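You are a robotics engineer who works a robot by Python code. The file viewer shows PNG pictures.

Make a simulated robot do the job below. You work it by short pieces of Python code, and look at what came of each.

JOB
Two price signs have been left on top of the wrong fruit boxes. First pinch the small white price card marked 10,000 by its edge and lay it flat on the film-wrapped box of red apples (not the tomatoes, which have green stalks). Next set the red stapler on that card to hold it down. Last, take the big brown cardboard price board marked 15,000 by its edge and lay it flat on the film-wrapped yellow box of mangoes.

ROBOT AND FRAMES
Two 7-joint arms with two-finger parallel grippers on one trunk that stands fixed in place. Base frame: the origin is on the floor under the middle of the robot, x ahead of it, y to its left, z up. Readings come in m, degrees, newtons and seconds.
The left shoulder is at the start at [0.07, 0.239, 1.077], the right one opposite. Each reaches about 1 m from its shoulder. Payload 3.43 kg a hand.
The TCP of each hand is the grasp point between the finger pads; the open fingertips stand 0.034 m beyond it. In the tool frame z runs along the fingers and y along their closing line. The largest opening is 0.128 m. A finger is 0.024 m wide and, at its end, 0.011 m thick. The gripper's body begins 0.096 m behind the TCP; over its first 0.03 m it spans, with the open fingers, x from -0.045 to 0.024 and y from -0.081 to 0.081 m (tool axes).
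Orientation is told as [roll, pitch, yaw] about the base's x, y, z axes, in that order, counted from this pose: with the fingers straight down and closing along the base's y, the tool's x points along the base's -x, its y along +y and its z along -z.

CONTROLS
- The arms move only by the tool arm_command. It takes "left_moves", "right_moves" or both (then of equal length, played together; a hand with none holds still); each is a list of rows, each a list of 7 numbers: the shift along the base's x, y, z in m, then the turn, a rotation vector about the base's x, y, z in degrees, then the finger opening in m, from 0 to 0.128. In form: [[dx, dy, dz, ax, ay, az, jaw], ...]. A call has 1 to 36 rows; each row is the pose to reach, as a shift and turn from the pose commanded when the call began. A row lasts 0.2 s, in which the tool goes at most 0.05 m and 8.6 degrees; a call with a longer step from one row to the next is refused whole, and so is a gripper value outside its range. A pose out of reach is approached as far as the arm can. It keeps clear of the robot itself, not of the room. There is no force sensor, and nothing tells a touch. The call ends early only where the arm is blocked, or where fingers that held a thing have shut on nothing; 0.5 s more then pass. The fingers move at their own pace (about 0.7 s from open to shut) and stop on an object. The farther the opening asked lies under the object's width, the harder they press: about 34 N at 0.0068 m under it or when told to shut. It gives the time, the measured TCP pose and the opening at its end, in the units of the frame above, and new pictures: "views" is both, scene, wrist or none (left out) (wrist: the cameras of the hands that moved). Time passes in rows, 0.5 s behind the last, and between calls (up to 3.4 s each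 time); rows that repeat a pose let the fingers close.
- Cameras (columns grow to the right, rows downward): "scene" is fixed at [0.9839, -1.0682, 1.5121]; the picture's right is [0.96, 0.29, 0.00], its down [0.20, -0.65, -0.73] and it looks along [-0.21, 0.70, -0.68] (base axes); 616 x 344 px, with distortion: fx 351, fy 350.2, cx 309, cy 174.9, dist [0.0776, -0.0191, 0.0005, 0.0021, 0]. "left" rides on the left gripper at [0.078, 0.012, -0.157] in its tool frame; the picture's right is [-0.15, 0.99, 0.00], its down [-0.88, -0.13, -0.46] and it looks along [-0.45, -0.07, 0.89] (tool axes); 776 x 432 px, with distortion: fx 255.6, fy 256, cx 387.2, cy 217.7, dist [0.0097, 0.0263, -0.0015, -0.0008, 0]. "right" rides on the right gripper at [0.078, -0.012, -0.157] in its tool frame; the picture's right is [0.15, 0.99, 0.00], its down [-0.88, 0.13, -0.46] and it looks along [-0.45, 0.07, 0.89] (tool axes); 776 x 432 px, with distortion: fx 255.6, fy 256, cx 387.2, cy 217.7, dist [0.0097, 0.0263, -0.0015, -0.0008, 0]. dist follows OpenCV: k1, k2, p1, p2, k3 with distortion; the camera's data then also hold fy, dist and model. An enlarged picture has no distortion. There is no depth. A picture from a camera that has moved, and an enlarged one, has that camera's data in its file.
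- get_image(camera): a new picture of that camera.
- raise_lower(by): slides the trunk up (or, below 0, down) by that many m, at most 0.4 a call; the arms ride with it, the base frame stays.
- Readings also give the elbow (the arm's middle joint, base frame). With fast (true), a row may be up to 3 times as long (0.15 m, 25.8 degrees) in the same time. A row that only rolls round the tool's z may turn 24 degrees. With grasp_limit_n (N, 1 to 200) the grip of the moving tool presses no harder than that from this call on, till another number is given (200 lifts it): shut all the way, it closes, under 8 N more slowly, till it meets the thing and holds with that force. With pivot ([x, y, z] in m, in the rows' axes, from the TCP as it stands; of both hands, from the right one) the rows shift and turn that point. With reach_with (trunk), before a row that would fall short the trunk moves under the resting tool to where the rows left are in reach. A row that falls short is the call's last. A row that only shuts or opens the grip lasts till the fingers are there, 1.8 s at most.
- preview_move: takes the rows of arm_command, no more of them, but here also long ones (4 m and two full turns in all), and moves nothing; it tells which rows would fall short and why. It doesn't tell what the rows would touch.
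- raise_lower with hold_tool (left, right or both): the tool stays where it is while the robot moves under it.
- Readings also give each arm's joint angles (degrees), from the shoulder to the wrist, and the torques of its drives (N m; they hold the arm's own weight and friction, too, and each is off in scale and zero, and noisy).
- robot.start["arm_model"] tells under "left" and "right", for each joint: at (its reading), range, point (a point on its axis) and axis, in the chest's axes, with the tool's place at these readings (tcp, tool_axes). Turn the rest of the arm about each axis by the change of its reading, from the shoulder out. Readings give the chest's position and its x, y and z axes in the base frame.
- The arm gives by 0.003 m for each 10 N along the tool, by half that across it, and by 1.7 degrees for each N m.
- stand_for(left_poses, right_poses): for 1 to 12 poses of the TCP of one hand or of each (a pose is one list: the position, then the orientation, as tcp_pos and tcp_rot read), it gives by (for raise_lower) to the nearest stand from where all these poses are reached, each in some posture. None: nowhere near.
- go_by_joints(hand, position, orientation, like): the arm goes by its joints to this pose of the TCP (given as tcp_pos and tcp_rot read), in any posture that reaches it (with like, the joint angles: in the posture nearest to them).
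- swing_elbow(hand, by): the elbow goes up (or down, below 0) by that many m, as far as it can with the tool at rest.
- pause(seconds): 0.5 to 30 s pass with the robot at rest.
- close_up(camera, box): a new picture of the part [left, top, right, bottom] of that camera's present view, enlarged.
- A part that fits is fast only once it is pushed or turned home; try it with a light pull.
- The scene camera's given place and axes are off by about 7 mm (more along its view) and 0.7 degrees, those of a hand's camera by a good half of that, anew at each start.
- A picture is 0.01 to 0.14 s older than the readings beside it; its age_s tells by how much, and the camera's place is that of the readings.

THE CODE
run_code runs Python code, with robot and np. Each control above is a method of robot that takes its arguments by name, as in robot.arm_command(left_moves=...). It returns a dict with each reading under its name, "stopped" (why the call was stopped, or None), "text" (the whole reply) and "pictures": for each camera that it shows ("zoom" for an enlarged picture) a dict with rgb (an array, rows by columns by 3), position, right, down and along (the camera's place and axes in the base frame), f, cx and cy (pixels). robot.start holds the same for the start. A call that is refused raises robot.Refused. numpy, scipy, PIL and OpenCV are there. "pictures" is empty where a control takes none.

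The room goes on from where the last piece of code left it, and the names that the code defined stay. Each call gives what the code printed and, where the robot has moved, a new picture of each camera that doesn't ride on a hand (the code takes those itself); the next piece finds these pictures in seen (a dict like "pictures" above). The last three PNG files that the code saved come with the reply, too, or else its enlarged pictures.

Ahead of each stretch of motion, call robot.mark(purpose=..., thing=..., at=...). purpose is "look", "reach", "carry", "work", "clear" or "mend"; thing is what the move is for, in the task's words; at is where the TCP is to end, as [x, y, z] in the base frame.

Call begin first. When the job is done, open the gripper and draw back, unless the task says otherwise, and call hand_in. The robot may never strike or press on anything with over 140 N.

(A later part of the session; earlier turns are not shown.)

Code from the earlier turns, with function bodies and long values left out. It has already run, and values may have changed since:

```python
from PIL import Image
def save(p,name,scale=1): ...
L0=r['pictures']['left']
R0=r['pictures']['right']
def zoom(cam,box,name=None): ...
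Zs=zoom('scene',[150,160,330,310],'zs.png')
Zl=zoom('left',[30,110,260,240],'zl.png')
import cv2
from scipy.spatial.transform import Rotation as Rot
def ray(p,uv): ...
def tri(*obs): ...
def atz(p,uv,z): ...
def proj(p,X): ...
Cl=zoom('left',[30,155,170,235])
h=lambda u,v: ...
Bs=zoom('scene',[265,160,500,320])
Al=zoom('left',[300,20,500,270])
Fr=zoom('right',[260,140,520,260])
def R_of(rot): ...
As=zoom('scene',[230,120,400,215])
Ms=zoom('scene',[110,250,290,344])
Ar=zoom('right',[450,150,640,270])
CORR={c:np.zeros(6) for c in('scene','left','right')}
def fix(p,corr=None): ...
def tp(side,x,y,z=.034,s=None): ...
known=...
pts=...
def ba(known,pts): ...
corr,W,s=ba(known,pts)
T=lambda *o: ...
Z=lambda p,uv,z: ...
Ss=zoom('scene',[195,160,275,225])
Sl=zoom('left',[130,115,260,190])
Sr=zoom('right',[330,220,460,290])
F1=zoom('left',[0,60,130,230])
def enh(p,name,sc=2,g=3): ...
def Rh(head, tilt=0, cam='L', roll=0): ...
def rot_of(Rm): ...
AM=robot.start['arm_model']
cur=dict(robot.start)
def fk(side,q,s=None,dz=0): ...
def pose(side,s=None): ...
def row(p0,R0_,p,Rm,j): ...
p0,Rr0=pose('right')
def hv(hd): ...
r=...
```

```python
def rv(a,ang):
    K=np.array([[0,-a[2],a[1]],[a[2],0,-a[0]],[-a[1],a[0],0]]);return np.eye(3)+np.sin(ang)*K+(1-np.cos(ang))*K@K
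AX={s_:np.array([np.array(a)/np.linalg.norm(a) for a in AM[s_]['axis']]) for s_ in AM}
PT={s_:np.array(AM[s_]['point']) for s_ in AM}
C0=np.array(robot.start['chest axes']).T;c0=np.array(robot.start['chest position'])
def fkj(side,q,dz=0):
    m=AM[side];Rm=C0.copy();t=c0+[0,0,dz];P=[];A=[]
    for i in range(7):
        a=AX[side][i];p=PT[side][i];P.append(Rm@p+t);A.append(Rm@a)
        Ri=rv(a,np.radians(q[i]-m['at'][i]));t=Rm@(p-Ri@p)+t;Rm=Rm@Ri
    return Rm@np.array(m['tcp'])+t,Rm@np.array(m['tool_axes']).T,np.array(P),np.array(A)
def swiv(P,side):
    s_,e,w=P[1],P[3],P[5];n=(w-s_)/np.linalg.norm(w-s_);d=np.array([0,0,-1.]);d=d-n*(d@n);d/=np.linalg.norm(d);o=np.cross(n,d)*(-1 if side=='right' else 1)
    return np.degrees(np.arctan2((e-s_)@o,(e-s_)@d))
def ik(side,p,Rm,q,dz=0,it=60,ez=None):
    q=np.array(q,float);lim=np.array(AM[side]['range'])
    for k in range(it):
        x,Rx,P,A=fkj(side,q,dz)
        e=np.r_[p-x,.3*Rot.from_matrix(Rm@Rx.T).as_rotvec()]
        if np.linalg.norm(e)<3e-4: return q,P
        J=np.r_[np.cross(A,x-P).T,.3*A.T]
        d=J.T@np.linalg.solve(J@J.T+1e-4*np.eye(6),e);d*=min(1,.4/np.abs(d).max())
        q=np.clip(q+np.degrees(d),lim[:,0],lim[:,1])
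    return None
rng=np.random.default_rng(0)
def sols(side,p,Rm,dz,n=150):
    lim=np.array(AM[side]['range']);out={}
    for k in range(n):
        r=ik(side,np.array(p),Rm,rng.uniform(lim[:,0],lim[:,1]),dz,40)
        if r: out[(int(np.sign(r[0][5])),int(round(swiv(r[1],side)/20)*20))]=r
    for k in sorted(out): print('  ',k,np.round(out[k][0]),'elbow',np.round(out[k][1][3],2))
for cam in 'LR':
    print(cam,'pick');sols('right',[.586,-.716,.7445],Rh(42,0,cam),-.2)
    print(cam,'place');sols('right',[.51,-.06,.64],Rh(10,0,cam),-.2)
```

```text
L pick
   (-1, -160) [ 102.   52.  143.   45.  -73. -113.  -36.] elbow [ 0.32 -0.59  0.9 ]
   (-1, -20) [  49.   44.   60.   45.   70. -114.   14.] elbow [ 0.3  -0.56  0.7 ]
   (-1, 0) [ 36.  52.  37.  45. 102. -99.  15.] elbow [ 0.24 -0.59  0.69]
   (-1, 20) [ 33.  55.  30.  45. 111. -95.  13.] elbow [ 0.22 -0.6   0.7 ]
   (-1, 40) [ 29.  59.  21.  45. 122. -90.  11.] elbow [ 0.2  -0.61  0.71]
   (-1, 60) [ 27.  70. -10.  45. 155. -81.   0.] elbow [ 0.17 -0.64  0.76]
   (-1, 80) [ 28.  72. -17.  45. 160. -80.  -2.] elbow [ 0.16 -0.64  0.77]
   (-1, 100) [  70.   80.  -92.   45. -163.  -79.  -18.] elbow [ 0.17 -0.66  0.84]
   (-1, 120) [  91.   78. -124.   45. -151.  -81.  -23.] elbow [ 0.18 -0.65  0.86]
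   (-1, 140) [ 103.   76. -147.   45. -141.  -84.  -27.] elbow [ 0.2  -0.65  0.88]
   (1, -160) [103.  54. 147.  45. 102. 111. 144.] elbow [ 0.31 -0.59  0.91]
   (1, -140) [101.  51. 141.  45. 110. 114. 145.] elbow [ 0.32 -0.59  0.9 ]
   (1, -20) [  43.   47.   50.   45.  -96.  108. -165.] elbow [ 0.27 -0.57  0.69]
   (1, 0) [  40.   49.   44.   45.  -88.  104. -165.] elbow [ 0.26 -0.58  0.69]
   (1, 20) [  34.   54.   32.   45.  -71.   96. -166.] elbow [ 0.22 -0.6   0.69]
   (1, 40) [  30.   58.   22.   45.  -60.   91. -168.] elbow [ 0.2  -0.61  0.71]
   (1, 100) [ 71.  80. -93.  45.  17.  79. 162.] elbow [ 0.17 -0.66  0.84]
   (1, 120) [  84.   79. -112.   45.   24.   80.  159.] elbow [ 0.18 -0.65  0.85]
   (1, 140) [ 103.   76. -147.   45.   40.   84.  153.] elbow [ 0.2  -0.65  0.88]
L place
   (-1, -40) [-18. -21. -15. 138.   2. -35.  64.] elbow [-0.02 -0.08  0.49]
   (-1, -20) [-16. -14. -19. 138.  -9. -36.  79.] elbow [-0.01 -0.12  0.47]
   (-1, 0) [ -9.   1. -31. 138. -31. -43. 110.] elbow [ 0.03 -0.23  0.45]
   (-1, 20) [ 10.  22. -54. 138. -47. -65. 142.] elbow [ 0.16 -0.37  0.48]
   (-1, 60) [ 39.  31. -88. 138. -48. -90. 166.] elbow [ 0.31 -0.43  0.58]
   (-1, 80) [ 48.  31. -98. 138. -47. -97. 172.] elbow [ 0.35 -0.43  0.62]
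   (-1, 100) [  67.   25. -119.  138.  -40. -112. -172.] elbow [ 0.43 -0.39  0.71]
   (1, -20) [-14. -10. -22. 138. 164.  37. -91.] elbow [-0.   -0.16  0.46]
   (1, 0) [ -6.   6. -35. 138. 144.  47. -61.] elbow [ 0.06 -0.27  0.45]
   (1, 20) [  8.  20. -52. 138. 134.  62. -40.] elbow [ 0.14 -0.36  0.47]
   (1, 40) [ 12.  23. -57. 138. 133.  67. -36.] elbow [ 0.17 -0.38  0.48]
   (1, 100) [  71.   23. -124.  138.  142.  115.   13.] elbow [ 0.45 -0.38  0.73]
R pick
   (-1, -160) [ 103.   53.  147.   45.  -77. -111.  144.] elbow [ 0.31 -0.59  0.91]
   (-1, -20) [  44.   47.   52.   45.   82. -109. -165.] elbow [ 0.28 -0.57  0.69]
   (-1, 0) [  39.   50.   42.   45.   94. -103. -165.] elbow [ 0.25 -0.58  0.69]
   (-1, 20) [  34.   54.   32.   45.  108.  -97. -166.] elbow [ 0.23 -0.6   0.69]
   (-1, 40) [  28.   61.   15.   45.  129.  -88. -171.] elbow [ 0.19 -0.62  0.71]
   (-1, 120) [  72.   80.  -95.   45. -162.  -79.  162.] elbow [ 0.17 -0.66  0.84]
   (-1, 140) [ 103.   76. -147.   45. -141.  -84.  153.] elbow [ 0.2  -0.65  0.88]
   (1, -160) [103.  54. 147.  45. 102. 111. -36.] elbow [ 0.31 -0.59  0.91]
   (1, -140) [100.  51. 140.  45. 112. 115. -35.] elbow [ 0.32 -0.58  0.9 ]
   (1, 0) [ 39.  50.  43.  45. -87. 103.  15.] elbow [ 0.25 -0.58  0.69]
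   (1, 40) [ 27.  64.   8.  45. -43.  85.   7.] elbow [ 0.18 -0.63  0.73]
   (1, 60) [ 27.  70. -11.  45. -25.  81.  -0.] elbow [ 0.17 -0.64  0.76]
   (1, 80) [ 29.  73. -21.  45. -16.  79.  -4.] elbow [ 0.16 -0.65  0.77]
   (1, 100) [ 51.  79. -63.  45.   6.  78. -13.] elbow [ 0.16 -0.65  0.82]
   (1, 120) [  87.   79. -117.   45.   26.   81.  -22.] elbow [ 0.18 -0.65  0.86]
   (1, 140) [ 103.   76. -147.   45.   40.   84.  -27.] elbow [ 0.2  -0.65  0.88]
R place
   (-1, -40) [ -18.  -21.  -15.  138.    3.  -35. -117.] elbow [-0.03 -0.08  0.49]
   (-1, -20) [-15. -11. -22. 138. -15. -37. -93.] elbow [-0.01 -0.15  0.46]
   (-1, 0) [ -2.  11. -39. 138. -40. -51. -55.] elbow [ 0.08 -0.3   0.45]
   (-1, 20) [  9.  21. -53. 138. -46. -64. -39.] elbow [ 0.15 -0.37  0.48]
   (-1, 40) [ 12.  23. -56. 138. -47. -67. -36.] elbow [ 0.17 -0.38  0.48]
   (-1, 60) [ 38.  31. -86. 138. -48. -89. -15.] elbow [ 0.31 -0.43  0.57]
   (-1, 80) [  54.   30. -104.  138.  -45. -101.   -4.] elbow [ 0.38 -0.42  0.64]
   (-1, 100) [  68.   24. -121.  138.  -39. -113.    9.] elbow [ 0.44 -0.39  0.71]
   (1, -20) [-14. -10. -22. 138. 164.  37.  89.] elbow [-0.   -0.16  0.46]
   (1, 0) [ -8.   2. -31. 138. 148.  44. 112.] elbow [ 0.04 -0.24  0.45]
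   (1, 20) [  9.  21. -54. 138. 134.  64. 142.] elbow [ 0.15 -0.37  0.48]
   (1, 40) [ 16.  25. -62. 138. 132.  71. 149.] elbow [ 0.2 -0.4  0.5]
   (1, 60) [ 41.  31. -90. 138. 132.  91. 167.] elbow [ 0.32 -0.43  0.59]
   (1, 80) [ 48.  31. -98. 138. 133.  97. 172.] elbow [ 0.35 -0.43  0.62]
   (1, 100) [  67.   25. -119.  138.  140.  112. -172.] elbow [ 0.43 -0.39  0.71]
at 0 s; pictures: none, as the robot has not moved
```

```python
HD=43
pA=np.array([.50,-.745,1.02])
qA,P=ik('right',pA,Rh(HD),[35,55,35,45,105,-97,14],0);print(qA,P[3],swiv(P,'right'))
q0=np.array(cur['right_joint angles'])
for u in np.linspace(0,1,9):
    x,Rx,P,A=fkj('right',q0+(qA-q0)*u);print(x,x+.034*Rx[:,2],P[3])
q=qA
for p,hd,dz in [([.535,-.738,.747],HD,-.22),([.586,-.714,.747],HD,-.22),([.586,-.714,.917],HD,-.05),([.60,-.4,.92],28,-.05),([.59,-.15,.89],14,-.05),([.53,-.06,.72],8,-.05),([.515,-.06,.64],8,-.05),([.46,-.07,.64],8,-.05),([.46,-.07,.79],8,.1),([.72,-.25,.80],-35,.1),([.81,-.31,.79],-35,.1),([.8,-.31,.87],-35,.1),([.6,-.31,.87],-35,.1),([.39,-.38,.8],-35,.1),([.387,-.384,.745],-35,.1),([.32,-.34,.745],-35,.1)]:
    r=ik('right',np.array(p),Rh(hd),q,dz)
    if r: q=r[0];print(p,np.round(q),r[1][3])
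    else: print(p,'none')
def Rs(yaw,tilt):
    # top-down, closing along x for yaw=+-90; then leaned so the wrist is toward +y
    return Rot.from_euler('x',-tilt,degrees=True).as_matrix()@R_of([0,0,yaw])
pl,Rl=pose('left')
for yaw in (90,-90):
  for tilt in (25,30,35):
    Rg=Rs(yaw,tilt);Rp=Rot.from_euler('z',-35,degrees=True).as_matrix()@Rg
    rows=[row(pl,Rl,[.6,.12,1.15],Rg,.08),row(pl,Rl,[.578,-.37,.93],Rg,.08),row(pl,Rl,[.578,-.42,.835],Rg,.08),row(pl,Rl,[.578,-.41,.9],Rg,.08),row(pl,Rl,[.61,-.04,.82],Rp,.08),row(pl,Rl,[.61,-.04,.735],Rp,.08)]
    print(yaw,tilt,Rg[:,2],robot.preview_move(left_moves=rows)['text'])
```

```text
[  27.4401   59.616    43.3174   52.1458  111.2134 -103.1815   24.5098] [ 0.1816 -0.6202  0.9128] 13.989342519409448
[ 0.3734 -0.4577  1.0229] [ 0.3735 -0.4578  0.9889] [ 0.1511 -0.6603  1.1043]
[ 0.4179 -0.46    1.0577] [ 0.421  -0.4554  1.0242] [ 0.1714 -0.6562  1.0982]
[ 0.4562 -0.4686  1.0895] [ 0.4624 -0.4588  1.0576] [ 0.1896 -0.6518  1.0853]
[ 0.488  -0.4871  1.1148] [ 0.4971 -0.472   1.0858] [ 0.2042 -0.6472  1.0661]
[ 0.5125 -0.5182  1.1297] [ 0.5244 -0.4982  1.1049] [ 0.2138 -0.6425  1.0414]
[ 0.5284 -0.5624  1.1301] [ 0.5433 -0.5386  1.1108] [ 0.2172 -0.6376  1.0123]
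[ 0.5337 -0.6179  1.1126] [ 0.5517 -0.5921  1.0997] [ 0.2134 -0.6324  0.9801]
[ 0.5253 -0.6807  1.0756] [ 0.5467 -0.655   1.0694] [ 0.2017 -0.6267  0.9463]
[ 0.5   -0.745  1.02 ] [ 0.5249 -0.7218  1.02  ] [ 0.1816 -0.6202  0.9128]
[0.535, -0.738, 0.747] [  30.   57.   39.   46.  109. -102.   17.] [ 0.2008 -0.609   0.6817]
[0.586, -0.714, 0.747] [ 36.  54.  33.  46. 106. -98.  17.] [ 0.232  -0.5968  0.6825]
[0.586, -0.714, 0.917] [ 36.  54.  33.  46. 106. -98.  17.] [ 0.232  -0.5968  0.8525]
[0.6, -0.4, 0.92] [ 12.  27.  29. 122.  75. -62.  65.] [ 0.174  -0.4512  0.6681]
[0.59, -0.15, 0.89] [  9.  -6.  -3. 142.  12. -63.  79.] [ 0.1693 -0.192   0.6118]
[0.53, -0.06, 0.72] [-18. -16. -14. 127.  -2. -22.  72.] [-0.029  -0.1101  0.6293]
[0.515, -0.06, 0.64] [-22. -13. -13. 116.   0.  -8.  73.] [-0.0538 -0.1364  0.6286]
[0.46, -0.07, 0.64] [-29. -11. -15. 121.   0.  -4.  73.] [-0.1083 -0.1515  0.6459]
[0.46, -0.07, 0.79] [-29. -11. -15. 121.   0.  -4.  73.] [-0.1083 -0.1515  0.7959]
[0.72, -0.25, 0.8] none
[0.81, -0.31, 0.79] none
[0.8, -0.31, 0.87] none
[0.6, -0.31, 0.87] none
[0.39, -0.38, 0.8] none
[0.387, -0.384, 0.745] none
[0.32, -0.34, 0.745] none
90 25 [ 0.     -0.4226 -0.9063] left hand would fall short: row 3, 4 (row 3: joint 2 at its end (1 is at the shoulder); short by 0.099 m and 0.0 degrees; another posture of the arm reaches the last pose; with reach_with the robot looks for a place from which the rows are in reach)
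90 30 [ 0.    -0.5   -0.866] left hand would fall short: row 3, 4 (row 3: joint 2 at its end (1 is at the shoulder); short by 0.056 m and 0.0 degrees; another posture of the arm reaches the last pose; with reach_with the robot looks for a place from which the rows are in reach)
90 35 [ 0.     -0.5736 -0.8192] left hand would fall short: row 3, 4 (row 3: joint 2 at its end (1 is at the shoulder); short by 0.019 m and 0.0 degrees; another posture of the arm reaches the last pose; with reach_with the robot looks for a place from which the rows are in reach)
-90 25 [ 0.     -0.4226 -0.9063] left hand would fall short: row 1, 2, 3, 4, 5, 6 (row 1: joint 6, 7 at its end (1 is at the shoulder); short by 0.052 m and 24.0 degrees; another posture of the arm reaches the last pose; with reach_with the robot looks for a place from which the rows are in reach)
-90 30 [ 0.    -0.5   -0.866] left hand would fall short: row 1, 2, 3, 4, 5, 6 (row 1: joint 6, 7 at its end (1 is at the shoulder); short by 0.051 m and 24.0 degrees; another posture of the arm reaches the last pose; with reach_with the robot looks for a place from which the rows are in reach)
-90 35 [ 0.     -0.5736 -0.8192] left hand would fall short: row 1, 2, 3, 4, 5, 6 (row 1: joint 6, 7 at its end (1 is at the shoulder); short by 0.051 m and 24.0 degrees; another posture of the arm reaches the last pose; with reach_with the robot looks for a place from which the rows are in reach)
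at 0 s; pictures: scene
```

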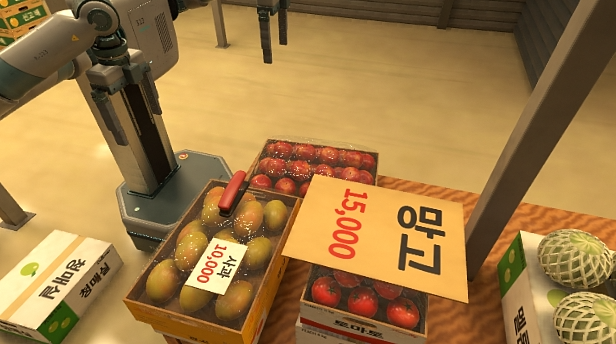

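```python
def upd(r):
    global cur
    cur={**cur,**{k:v for k,v in r.items() if k!='pictures'}}
    print('stopped:',r['stopped'],'t',r.get('time'))
    for k in ('right_tcp_pos','right_tcp_rot','right_opening','right_joint angles','right_joint torques','right_elbow','left_tcp_pos','chest position'): print(' ',k,r.get(k))
    for c,p in r['pictures'].items(): p['cam']=c
    return r
robot.mark(purpose='reach',thing='small white price card marked 10,000',at=[.586,-.714,.746])
r=upd(robot.go_by_joints(hand='right',position=[.50,-.745,1.025],orientation=rot_of(Rh(HD)),like=[float(v) for v in qA]))
if not r['stopped']: r=upd(robot.raise_lower(by=-.22))
R1=robot.get_image(camera='right')['pictures']['right'];R1['cam']='right';save(R1,'a.png',2)
```

```text
stopped: None t 6.1
  right_tcp_pos [0.5018, -0.7494, 1.0218]
  right_tcp_rot [89.9, -0.1, -46.9]
  right_opening 0.128
  right_joint angles [-6.5, 97.0, -21.2, 52.4, 24.6, 85.4, 162.7]
  right_joint torques [6.7, 42.82, 10.76, -3.11, 1.5, 0.26, -0.01]
  right_elbow [0.1062, -0.6649, 1.1101]
  left_tcp_pos [0.5982, -0.07, 1.084]
  chest position [0.0034, -0.0029, 1.0768]
stopped: None t 9.5
  right_tcp_pos [0.5016, -0.7465, 0.8043]
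  right_tcp_rot [89.9, -0.2, -46.9]
  right_opening 0.128
  right_joint angles [-7.2, 97.0, -20.5, 52.3, 24.6, 85.4, 162.6]
  right_joint torques [6.19, 41.59, 10.83, -3.73, 1.51, 0.15, 0.07]
  right_elbow [0.1035, -0.6638, 0.8982]
  left_tcp_pos [0.5996, -0.0693, 0.8641]
  chest position [0.0009, -0.0029, 0.8574]
at 10 s; pictures: scene, a.png
```

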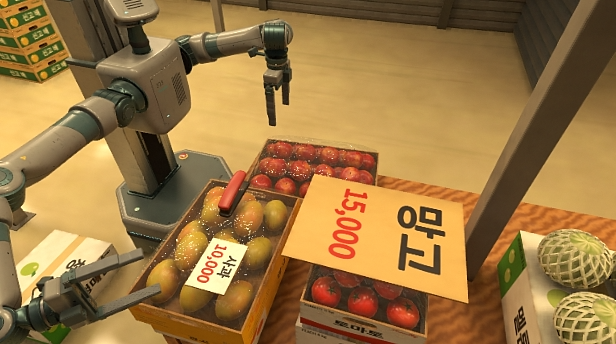

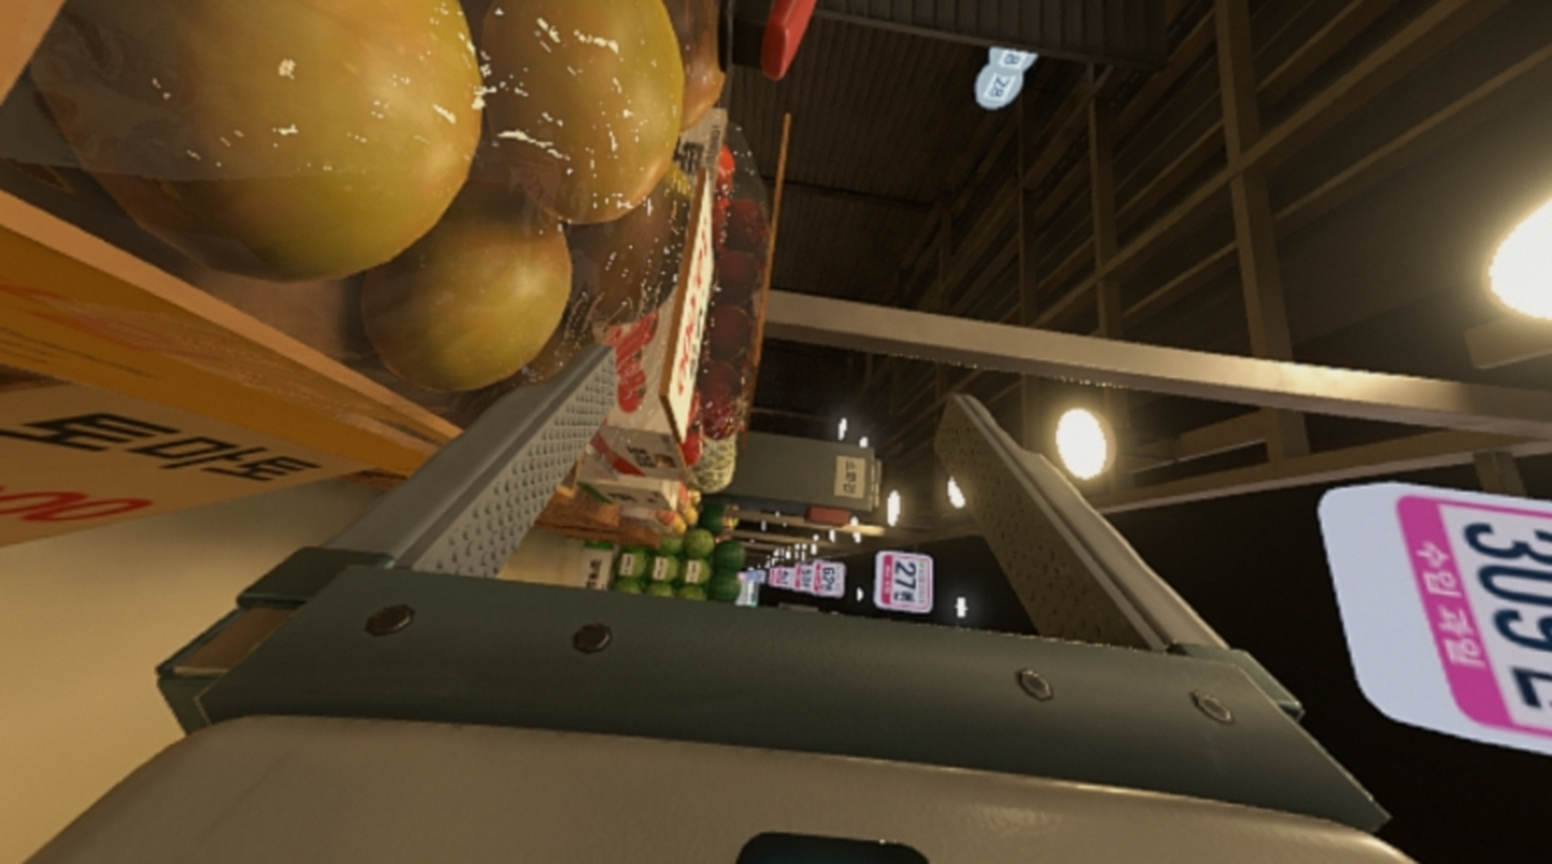

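```python
def zoom(cam,box,name=None,sc=2):
    r=robot.close_up(camera=cam,box=box); p=r['pictures']['zoom'];p['cam']=cam
    if name: save(p,name,sc)
    return p
G1=zoom('right',[250,70,450,250],'a.png')
G2=zoom('right',[270,130,400,235],'b.png')
for n in 'ABCD': print(n,proj(fix(G1),W[n])*2+.5,proj(fix(G2),W[n])*2+.5)
print('P1',proj(fix(G1),W['P1'])*2+.5,'P2',proj(fix(G1),[.7876,-.297,.7936])*2+.5)
p0,Rr0=pose('right')
def pv(lst,off=0):
    p0,Rr0=pose('right')
    return robot.preview_move(right_moves=[row(p0,Rr0,np.array(p)+[0,0,off],Rm,.03) for p,Rm in lst])['text']
base=[([.535,-.738,.747],Rh(HD)),([.586,-.714,.747],Rh(HD))]
print(pv(base))
for hd in (47,50): print(hd,pv([([.545,-.738,.747],Rh(hd)),([.586,-.714,.747],Rh(hd))]))
for up in (.15,.22,.3):
    o=np.array([0,0,-up])
    print(up,pv(base+[(np.array([.56,-.45,.88])+o,Rh(30)),(np.array([.55,-.2,.84])+o,Rh(15)),(np.array([.52,-.06,.72])+o,Rh(5)),(np.array([.515,-.05,.64])+o,Rh(5)),(np.array([.46,-.055,.64])+o,Rh(5))]))
```

```text
A [783.8686  62.9241] [ 916.1145 -383.4732]
B [793.395  307.7897] [932.3643  34.2087]
C [720.7483 737.8322] [808.4464 767.758 ]
D [679.4139 617.7141] [737.9399 562.8654]
P1 [908.6328 543.9743] P2 [988.1054 -64.3013]
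every row is in reach
47 every row is in reach
50 every row is in reach
0.15 right hand would fall short: row 4, 5 (row 4: joint 4 at its end (1 is at the shoulder); short by 0.049 m and 3.0 degrees; another posture of the arm reaches the last pose; with reach_with the robot looks for a place from which the rows are in reach)
0.22 every row is in reach
0.3 every row is in reach
at 10 s; pictures: scene, a.png, b.png
```

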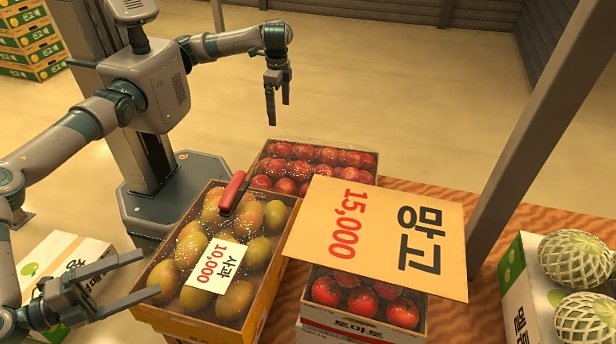

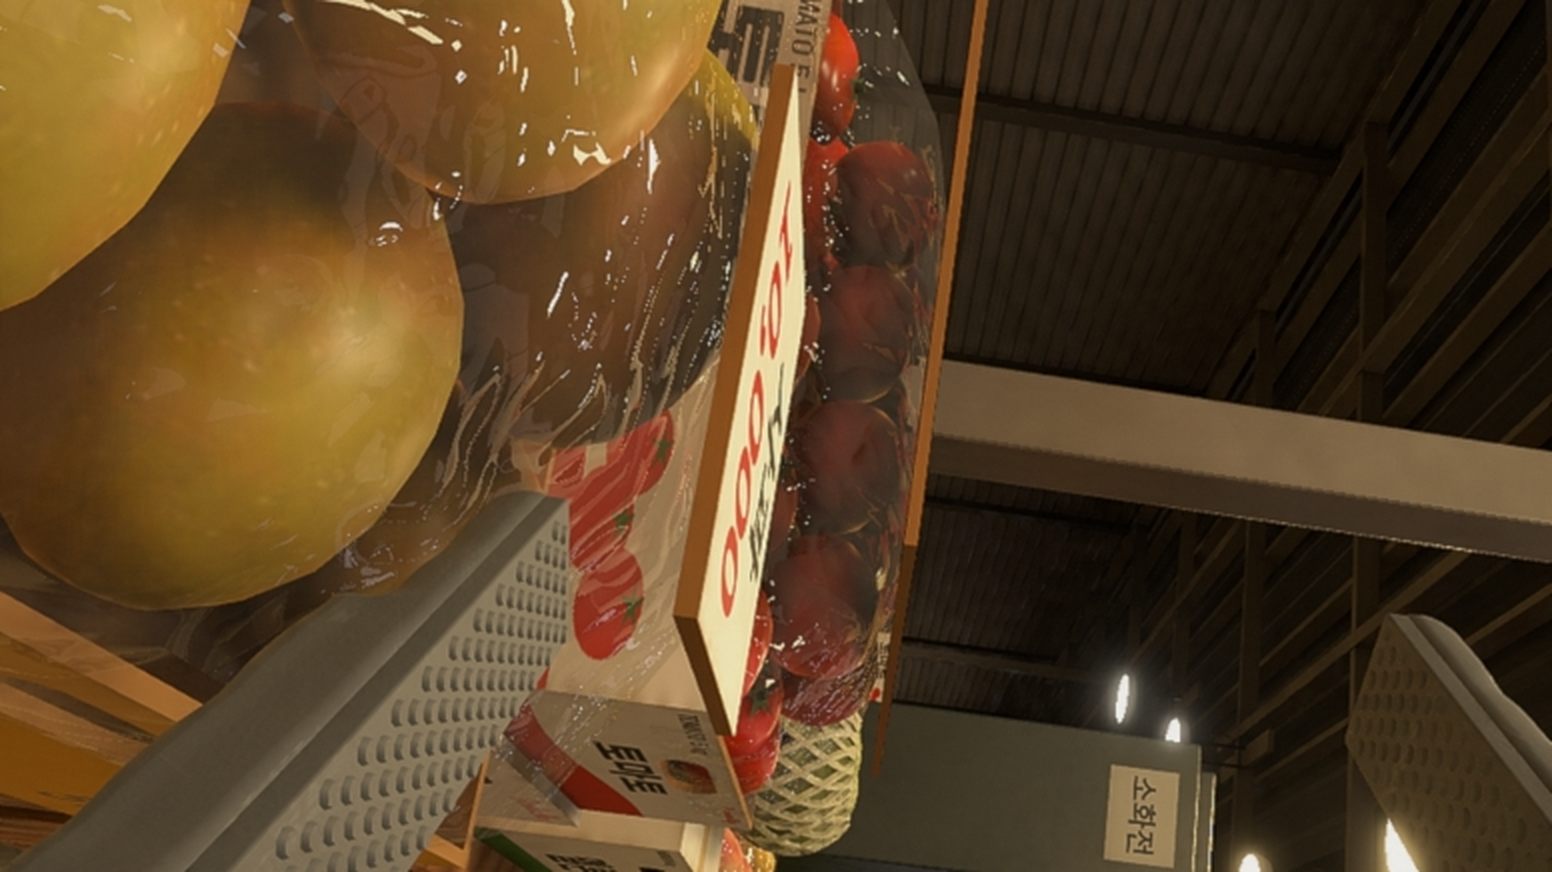

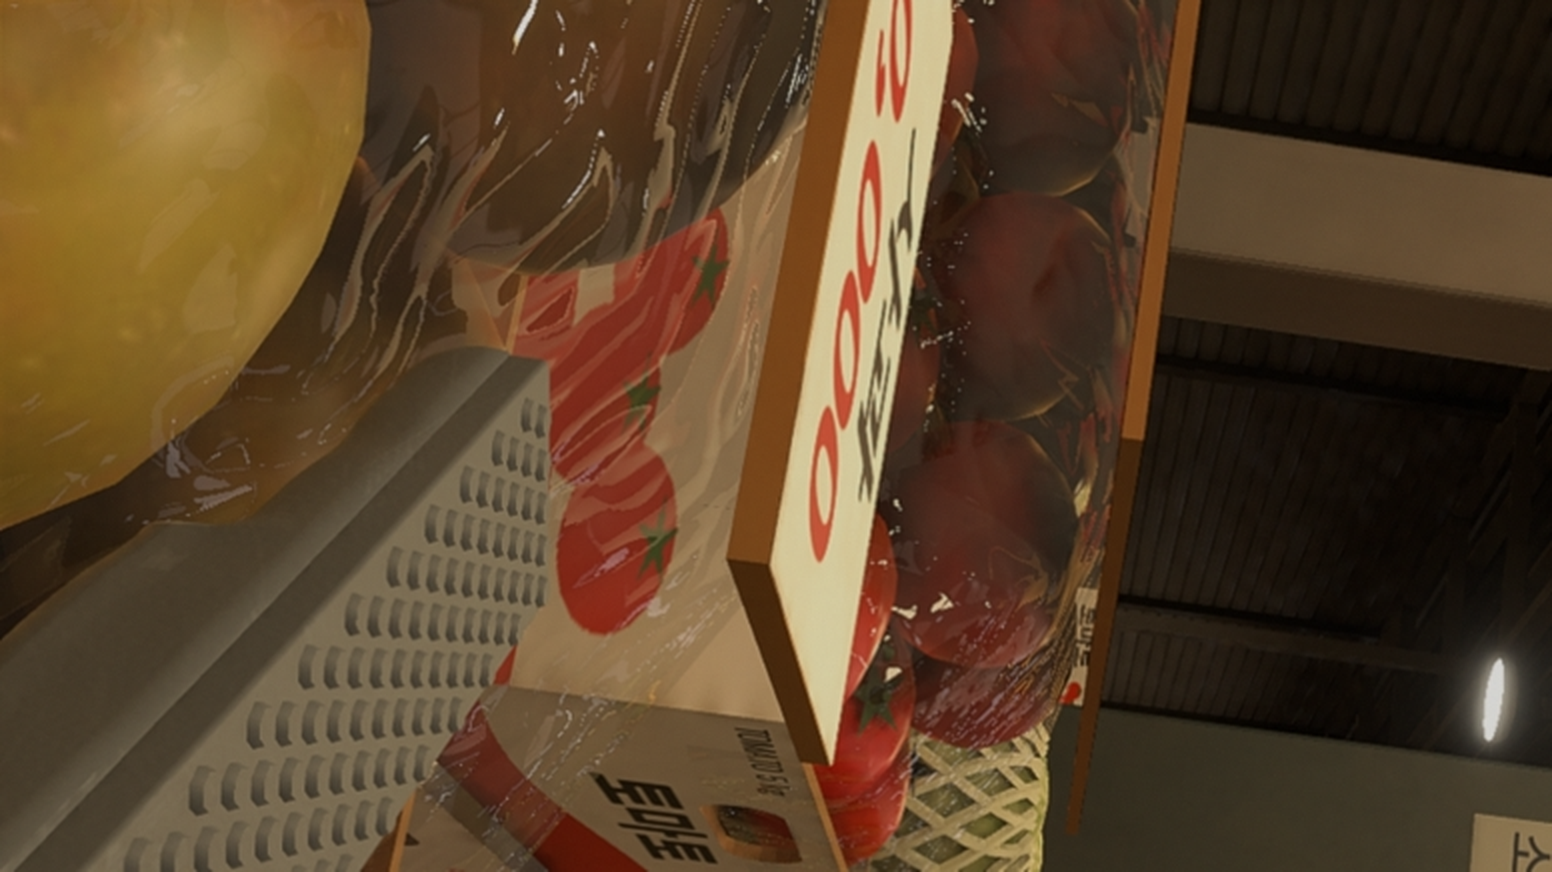

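```python
pts['A'].append((G1,h(795,66)));pts['B'].append((G2,h(951,30)));pts['C'].append((G2,h(834,765)));pts['D'].append((G2,h(770,563)));pts['P1'].append((G2,h(1144,440)))
pts['M3'].append((R1,h(500,470))) if False else None
pts['P2']=[(Bs,h(326,61)),(R1,h(791,113))]
corr,W,s=ba(known,pts);CORR.update(corr)
for c in corr: print(c,corr[c][:3],np.degrees(corr[c][3:]))
for n in W: print(n,W[n],T(*pts[n])[1])
def atx(p,uv,x):
    o,d=ray(fix(p),uv);return o+d*(x-o[0])/d[0]
print('D bottom',atx(G2,h(727,560),W['D'][0]),'P1 bottom',atx(G2,h(1121,437),W['P1'][0]))
for uv in [(770,680),(700,750),(620,830)]:
    print([atx(G2,h(*uv),x) for x in (.50,.55,.60)])
print(fix(G2)['position'])
for nm,p,uv in [('mango -y from L',F1,h(730,550)),('mango -y from L',Cl,h(432,205))]:
    print(nm,[Z(p,uv,z) for z in (.745,.73,.72,.70,.68)])
G3=zoom('right',[260,170,400,260]);enh(G3,'a.png',g=2)
```

```text
cost 19.004642935641556 128 max 1.871567406873398 4
scene [ 0.0017 -0.006   0.0111] [0.3198 0.9651 0.0083]
left [ 0.0024 -0.0015  0.0038] [ 0.1265 -0.0771 -0.0461]
right [-0.0032 -0.0044  0.0064] [-0.5242 -0.284  -0.0218]
A [ 0.5864 -0.569   0.7502] [0.0003, 0.0002, 0.0002, 0.0002]
B [ 0.686  -0.5686  0.7503] [0.0004, 0.0003, 0.0001, 0.0005]
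C [ 0.6865 -0.7085  0.7509] [0.0004, 0.0001, 0.0003]
D [ 0.5867 -0.7086  0.7505] [0.0003, 0.0001, 0.0003]
M1 [ 0.4194 -0.2897  0.6662] [0.0016, 0.0006, 0.0013]
M2 [ 0.7374 -0.2871  0.6671] [0.0005, 0.0005]
M3 [ 0.7388 -0.7493  0.6701] [0.0004, 0.0004]
M4 [ 0.4193 -0.7488  0.668 ] [0.0012, 0.0012]
A1 [0.4589 0.1204 0.5602] [0.0009, 0.0007, 0.0009]
A2 [0.954  0.1602 0.5622] [0.0015, 0.0015]
A3 [ 0.4875 -0.2147  0.5561] [0.0003, 0.0003]
T1 [0.404  0.1461 0.4483] [0.0005, 0.0005]
P1 [ 0.7892 -0.5986  0.7964] [0.0005, 0.0004, 0.0005]
one [ 0.8942 -0.3318  0.7974] [0.0001, 0.0001]
P2 [ 0.7879 -0.2988  0.7961] [0.0001, 0.0001]
D bottom [ 0.5867 -0.7089  0.7454] P1 bottom [ 0.7892 -0.599   0.7913]
[array([ 0.5   , -0.7472,  0.7658]), array([ 0.55  , -0.7333,  0.7584]), array([ 0.6   , -0.7194,  0.751 ])]
[array([ 0.5   , -0.7535,  0.7615]), array([ 0.55  , -0.7415,  0.7528]), array([ 0.6   , -0.7295,  0.744 ])]
[array([ 0.5   , -0.7604,  0.7567]), array([ 0.55  , -0.7506,  0.7465]), array([ 0.6   , -0.7408,  0.7363])]
[ 0.3393 -0.792   0.7897]
mango -y from L [array([ 0.5763, -0.6737,  0.745 ]), array([ 0.578 , -0.6926,  0.73  ]), array([ 0.5791, -0.7051,  0.72  ]), array([ 0.5813, -0.7302,  0.7   ]), array([ 0.5836, -0.7553,  0.68  ])]
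mango -y from L [array([ 0.5861, -0.673 ,  0.745 ]), array([ 0.5881, -0.6918,  0.73  ]), array([ 0.5894, -0.7043,  0.72  ]), array([ 0.592 , -0.7294,  0.7   ]), array([ 0.5947, -0.7544,  0.68  ])]
at 10 s; pictures: a.png
```

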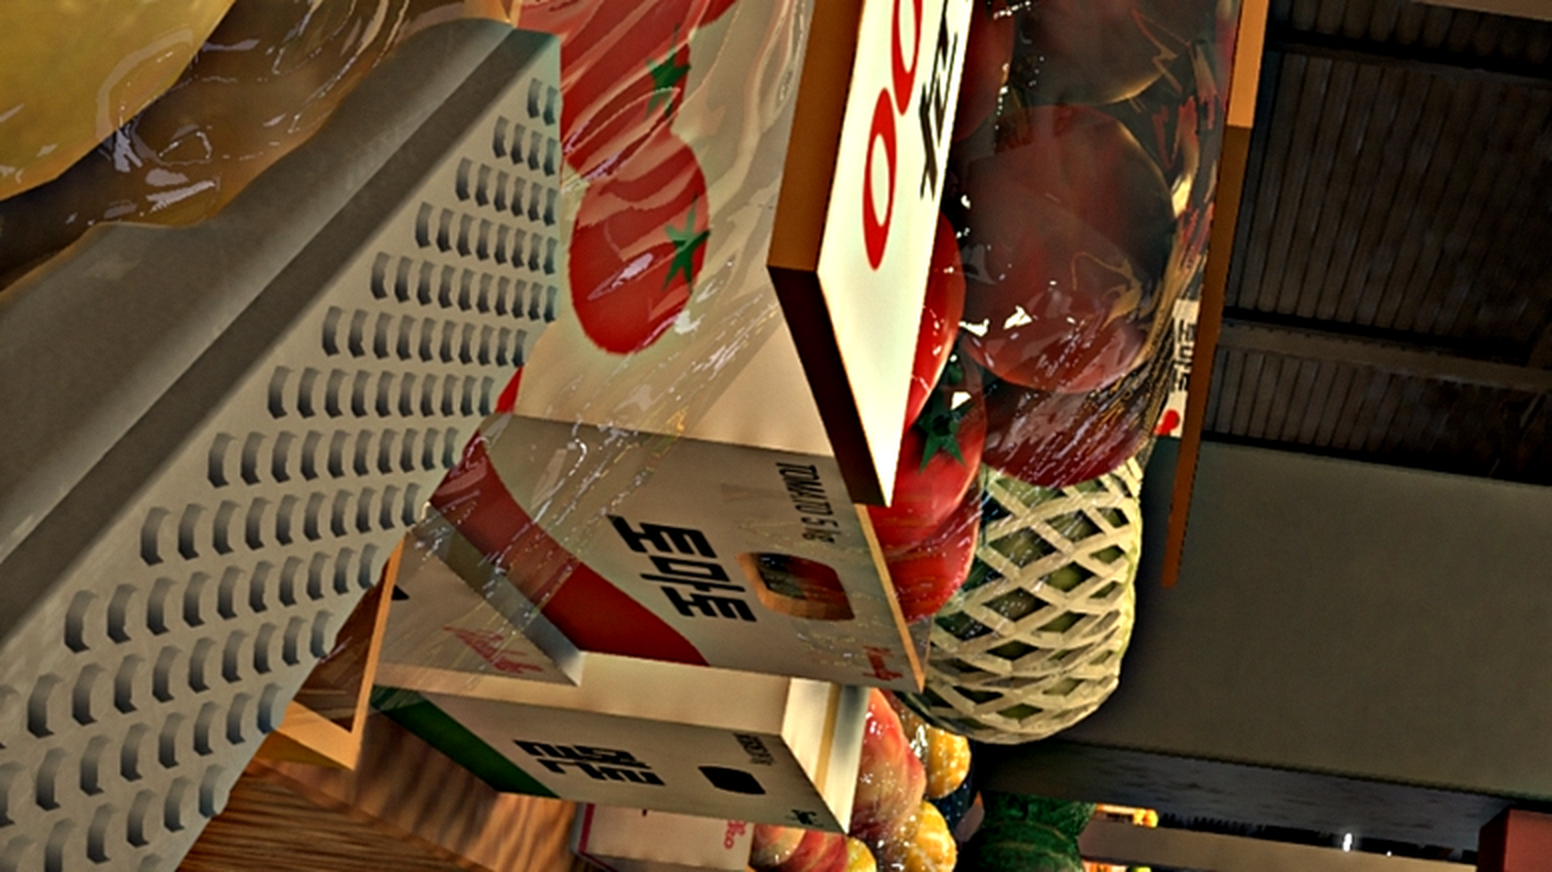

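```python
for uv in [(785,325),(715,430),(545,610),(450,700)]:
    print([atx(G3,h(*uv),x) for x in (.66,.68,.70,.72)])
from scipy.spatial.transform import Slerp
from scipy.interpolate import PchipInterpolator
def plan(side,way,step=.04,ang=7.5,j0=None,start=None,ease=True,nmin=1):
    p0,R0_=start or pose(side)
    j0=min(.128,cur[side+'_opening']) if j0 is None else j0
    Ps=np.array([p0]+[w[0] for w in way],float);Rl=Rot.from_matrix([R0_]+[w[1] for w in way]);Js=[j0]+[w[2] for w in way]
    d=[max(np.linalg.norm(Ps[i+1]-Ps[i])/step,np.degrees((Rl[i+1]*Rl[i].inv()).magnitude())/ang,1e-3) for i in range(len(way))]
    t=np.r_[0,np.cumsum(d)];f=PchipInterpolator(t,Ps);sl=Slerp(t,Rl)
    n=max(nmin,int(np.ceil(t[-1])))
    while True:
        w=np.ones(n)
        if ease and n>=4: w[0]=w[-1]=.45;w[1]=w[-2]=.85
        u=np.minimum(np.cumsum(w)/w.sum()*t[-1],t[-1])
        P=f(u);Rr=sl(u);allP=np.r_[[p0],P];allR=Rot.concatenate([Rl[0],Rr])
        if np.linalg.norm(np.diff(allP,axis=0),axis=1).max()<=min(.049,step*1.15) and np.degrees((allR[1:]*allR[:-1].inv()).magnitude()).max()<=min(8.4,ang*1.15): break
        n+=1
    return [row(p0,R0_,P[i],Rr[i].as_matrix(),float(np.interp(u[i],t,Js))) for i in range(n)]
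def go(way,side='right',kw={},**k):
    rows=plan(side,way,**k);print(len(rows),'rows')
    t=robot.preview_move(**{side+'_moves':rows})['text']
    if 'every row' not in t: print('NOT MOVED',t);return None
    r=upd(robot.arm_command(**{side+'_moves':rows},**kw))
    p,Rm=pose(side);print(' err',p-np.array(way[-1][0]),np.degrees(Rot.from_matrix(Rm@way[-1][1].T).as_rotvec()))
    return r
def pic(cam,name=None,sc=2):
    p=robot.get_image(camera=cam)['pictures'][cam];p['cam']=cam
    if name: save(p,name,sc)
    return p
HD=47
r=go([([.512,-.745,.795],Rh(44),.03),([.530,-.743,.768],Rh(46),.018),([.547,-.740,.750],Rh(HD),.018)],step=.011)
R2=pic('right','a.png');G4=zoom('right',[310,120,480,270],'b.png');zoom('scene',[110,230,290,344],'c.png')
for n in 'ABCD': print(n,proj(fix(G4),W[n])*2+.5)
```

```text
[array([ 0.66  , -0.6922,  0.7361]), array([ 0.68  , -0.6859,  0.7328]), array([ 0.7   , -0.6797,  0.7294]), array([ 0.72  , -0.6735,  0.7261])]
[array([ 0.66  , -0.7078,  0.7296]), array([ 0.68  , -0.7026,  0.7258]), array([ 0.7   , -0.6973,  0.7221]), array([ 0.72  , -0.6921,  0.7183])]
[array([ 0.66  , -0.7345,  0.7126]), array([ 0.68  , -0.7309,  0.7077]), array([ 0.7   , -0.7273,  0.7029]), array([ 0.72  , -0.7237,  0.6981])]
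[array([ 0.66  , -0.7474,  0.7032]), array([ 0.68  , -0.7447,  0.6978]), array([ 0.7   , -0.7419,  0.6924]), array([ 0.72  , -0.7391,  0.687 ])]
8 rows
NOT MOVED right hand would fall short: row 7, 8 (row 7: joint 1 at its end (1 is at the shoulder); short by 0.004 m and 0.0 degrees; another posture of the arm reaches the last pose; with reach_with the robot looks for a place from which the rows are in reach)
A [ 538.4158 -207.0463]
B [549.6904  80.6517]
C [467.4242 593.7884]
D [422.6093 452.2713]
at 10 s; pictures: scene, a.png, b.png, c.png
```

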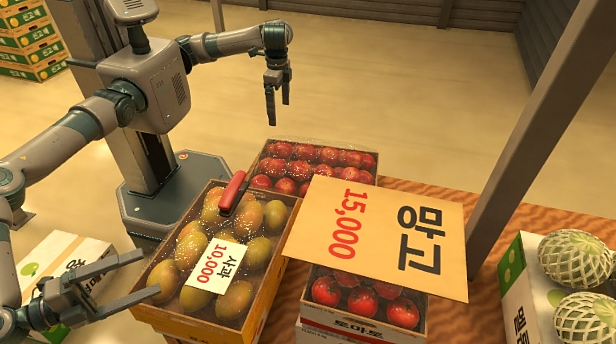

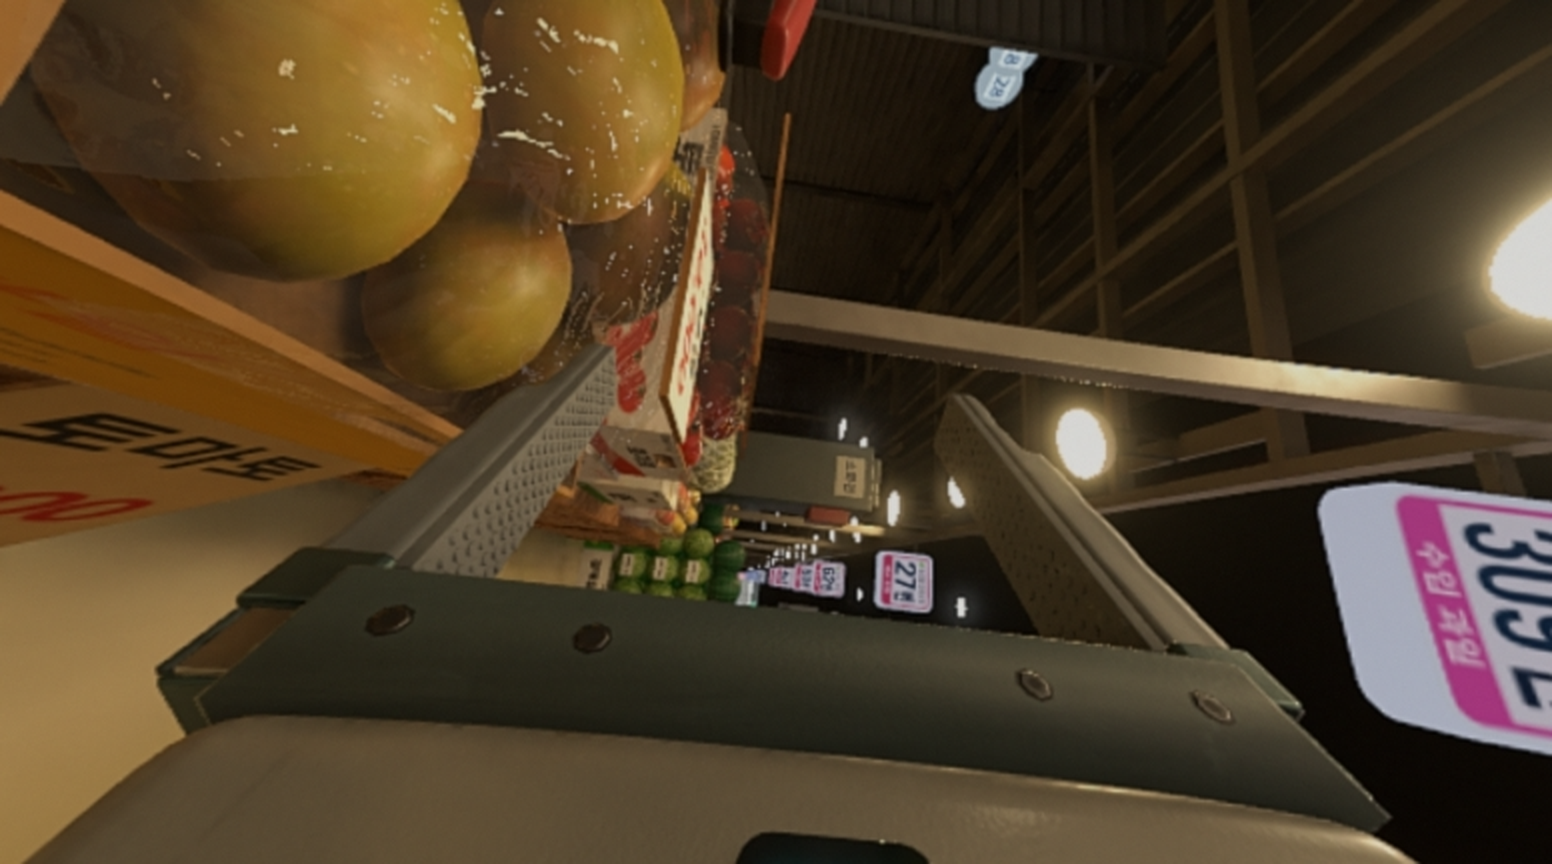

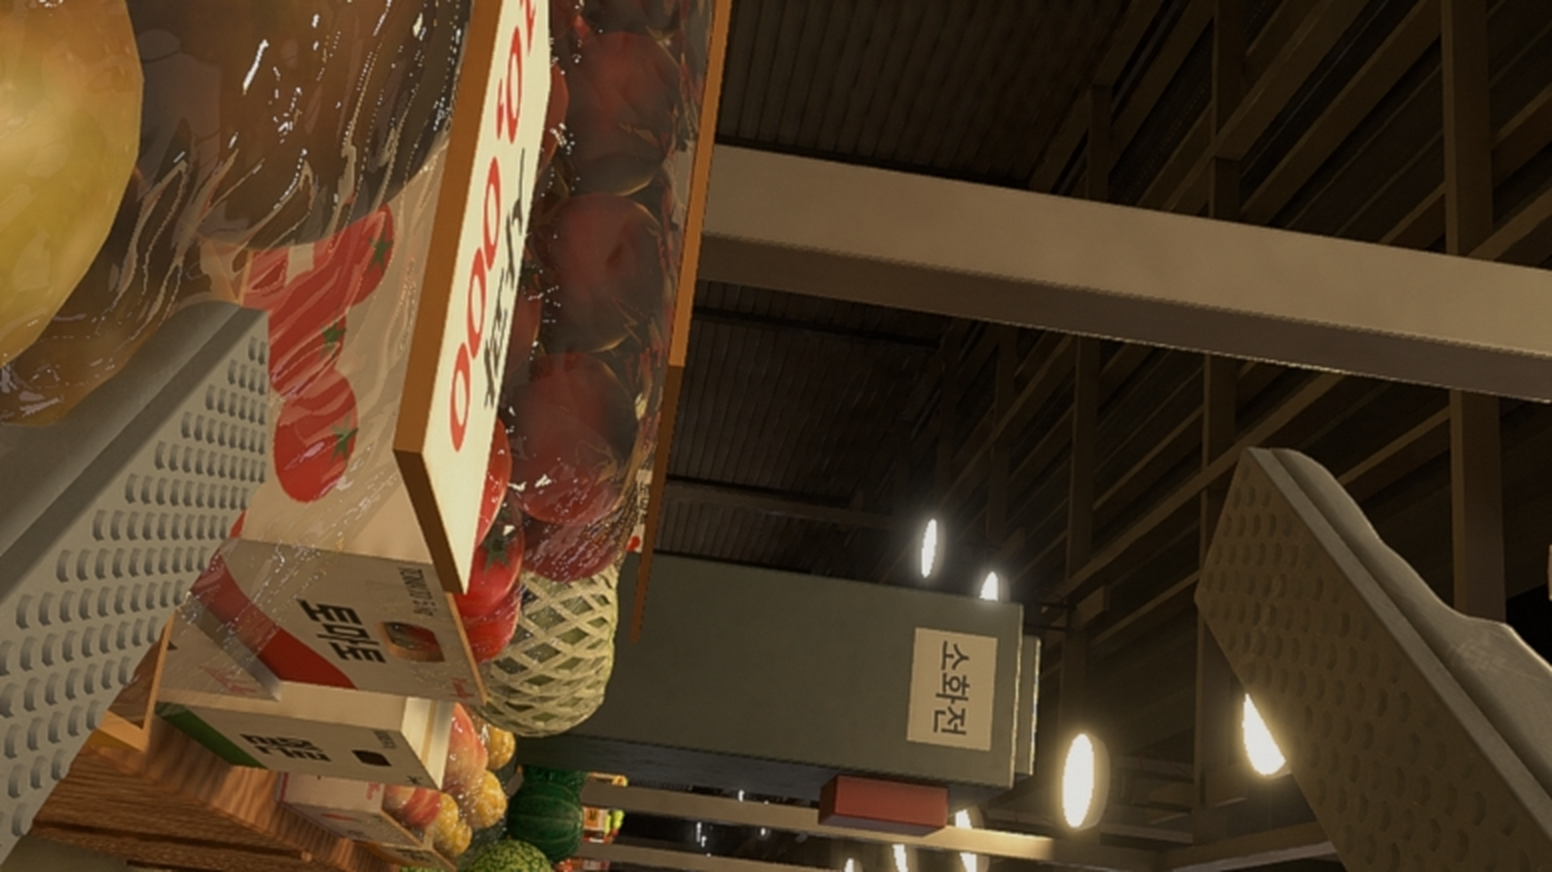

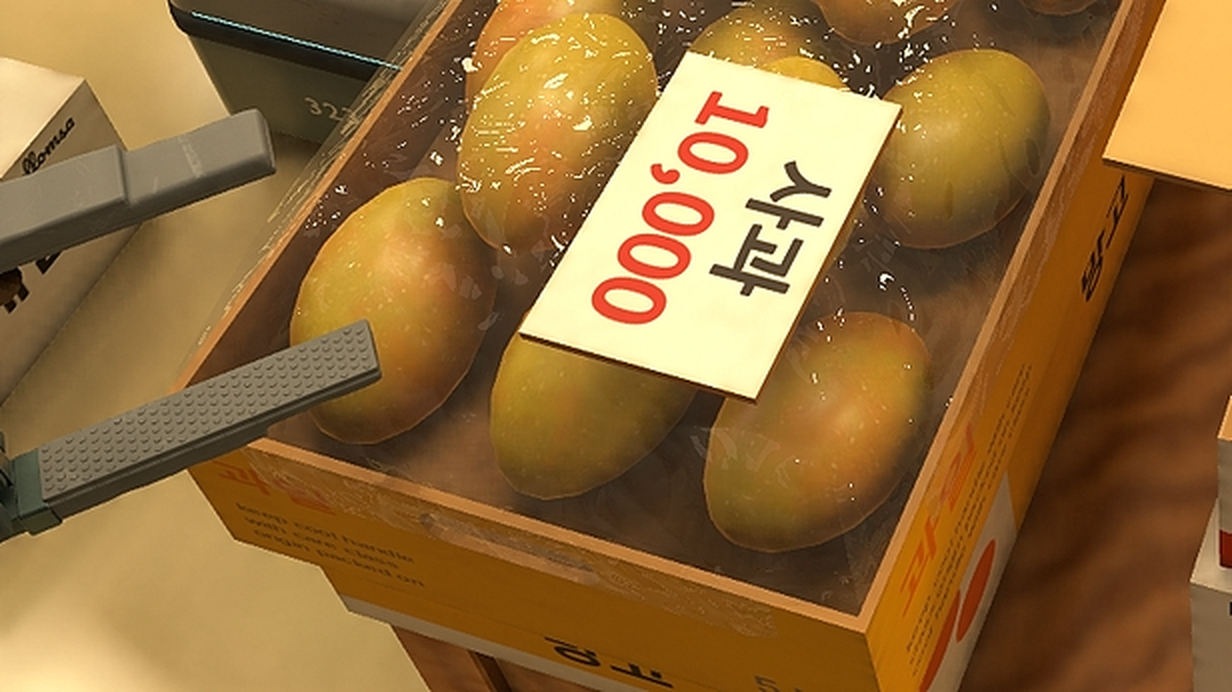

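```python
def pvf(way,**k):
    rows=plan('right',way,**k)
    return len(rows),robot.preview_move(right_moves=rows[:36])['text']
for HDx in (43,47):
    G=[.584,-.718,.750]
    print(HDx,'direct',pvf([([.512,-.745,.795],Rh(44),.03),([.547,-.740,.750],Rh(HDx),.018),(G,Rh(HDx),.018)],step=.011))
    print(HDx,'down first',pvf([([.505,-.752,.79],Rh(43),.03),([.51,-.755,.752],Rh(43),.03),([.547,-.742,.750],Rh(HDx),.018),(G,Rh(HDx),.018)],step=.011))
    print(HDx,'down first2',pvf([([.503,-.747,.79],Rh(42),.03),([.51,-.745,.752],Rh(41),.03),([.547,-.74,.750],Rh(HDx),.018),(G,Rh(HDx),.018)],step=.011))
    print(HDx,'trunk',pvf([([.547,-.740,.804],Rh(HDx),.018),(np.array(G)+[0,0,.054],Rh(HDx),.018)],step=.011))
```

```text
43 direct (13, 'every row is in reach')
43 down first (16, 'every row is in reach')
43 down first2 (15, 'every row is in reach')
43 trunk (9, 'every row is in reach')
47 direct (13, 'right hand would fall short: row 8, 9, 10, 11, 12, 13 (row 8: joint 1 at its end (1 is at the shoulder); short by 0.007 m and 1.0 degrees; another posture of the arm reaches the last pose; with reach_with the robot looks for a place from which the rows are in reach)')
47 down first (16, 'right hand would fall short: row 10, 11, 12, 13, 14, 15, 16 (row 10: joint 1 at its end (1 is at the shoulder); short by 0.007 m and 1.0 degrees; another posture of the arm reaches the last pose; with reach_with the robot looks for a place from which the rows are in reach)')
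47 down first2 (15, 'every row is in reach')
47 trunk (9, 'every row is in reach')
at 10 s; pictures: scene
```

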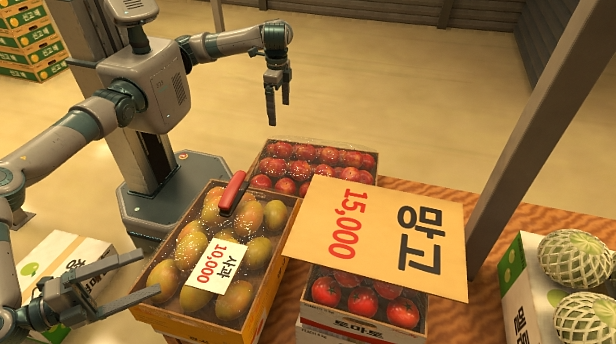

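```python
HD=45
r=go([([.503,-.747,.79],Rh(42),.018),([.51,-.745,.753],Rh(41),.018),([.547,-.74,.750],Rh(HD),.018)],step=.011,j0=.018)
R2=pic('right','a.png');G4=zoom('right',[310,120,480,270],'b.png');zoom('scene',[110,230,290,344],'c.png')
for n in 'ABCD': print(n,proj(fix(G4),W[n])*2+.5)
```

```text
11 rows
stopped: None t 13.0
  right_tcp_pos [0.5449, -0.7393, 0.7502]
  right_tcp_rot [90.0, 0.4, -45.1]
  right_opening 0.0178
  right_joint angles [39.7, 80.9, -43.9, 42.4, -1.4, 86.2, 172.4]
  right_joint torques [8.27, 32.6, 10.52, 0.19, 1.7, 0.01, -0.03]
  right_elbow [0.1467, -0.6587, 0.8015]
  left_tcp_pos [0.5996, -0.0693, 0.8636]
  chest position [0.0032, -0.0016, 0.8576]
 err [-0.0021  0.0007  0.0002] [ 0.2831  0.2826 -0.1   ]
A [ 820.5783 -273.3041]
B [758.6061  70.9092]
C [697.0656 636.9041]
D [742.7536 470.3203]
at 13 s; pictures: scene, a.png, b.png, c.png
```

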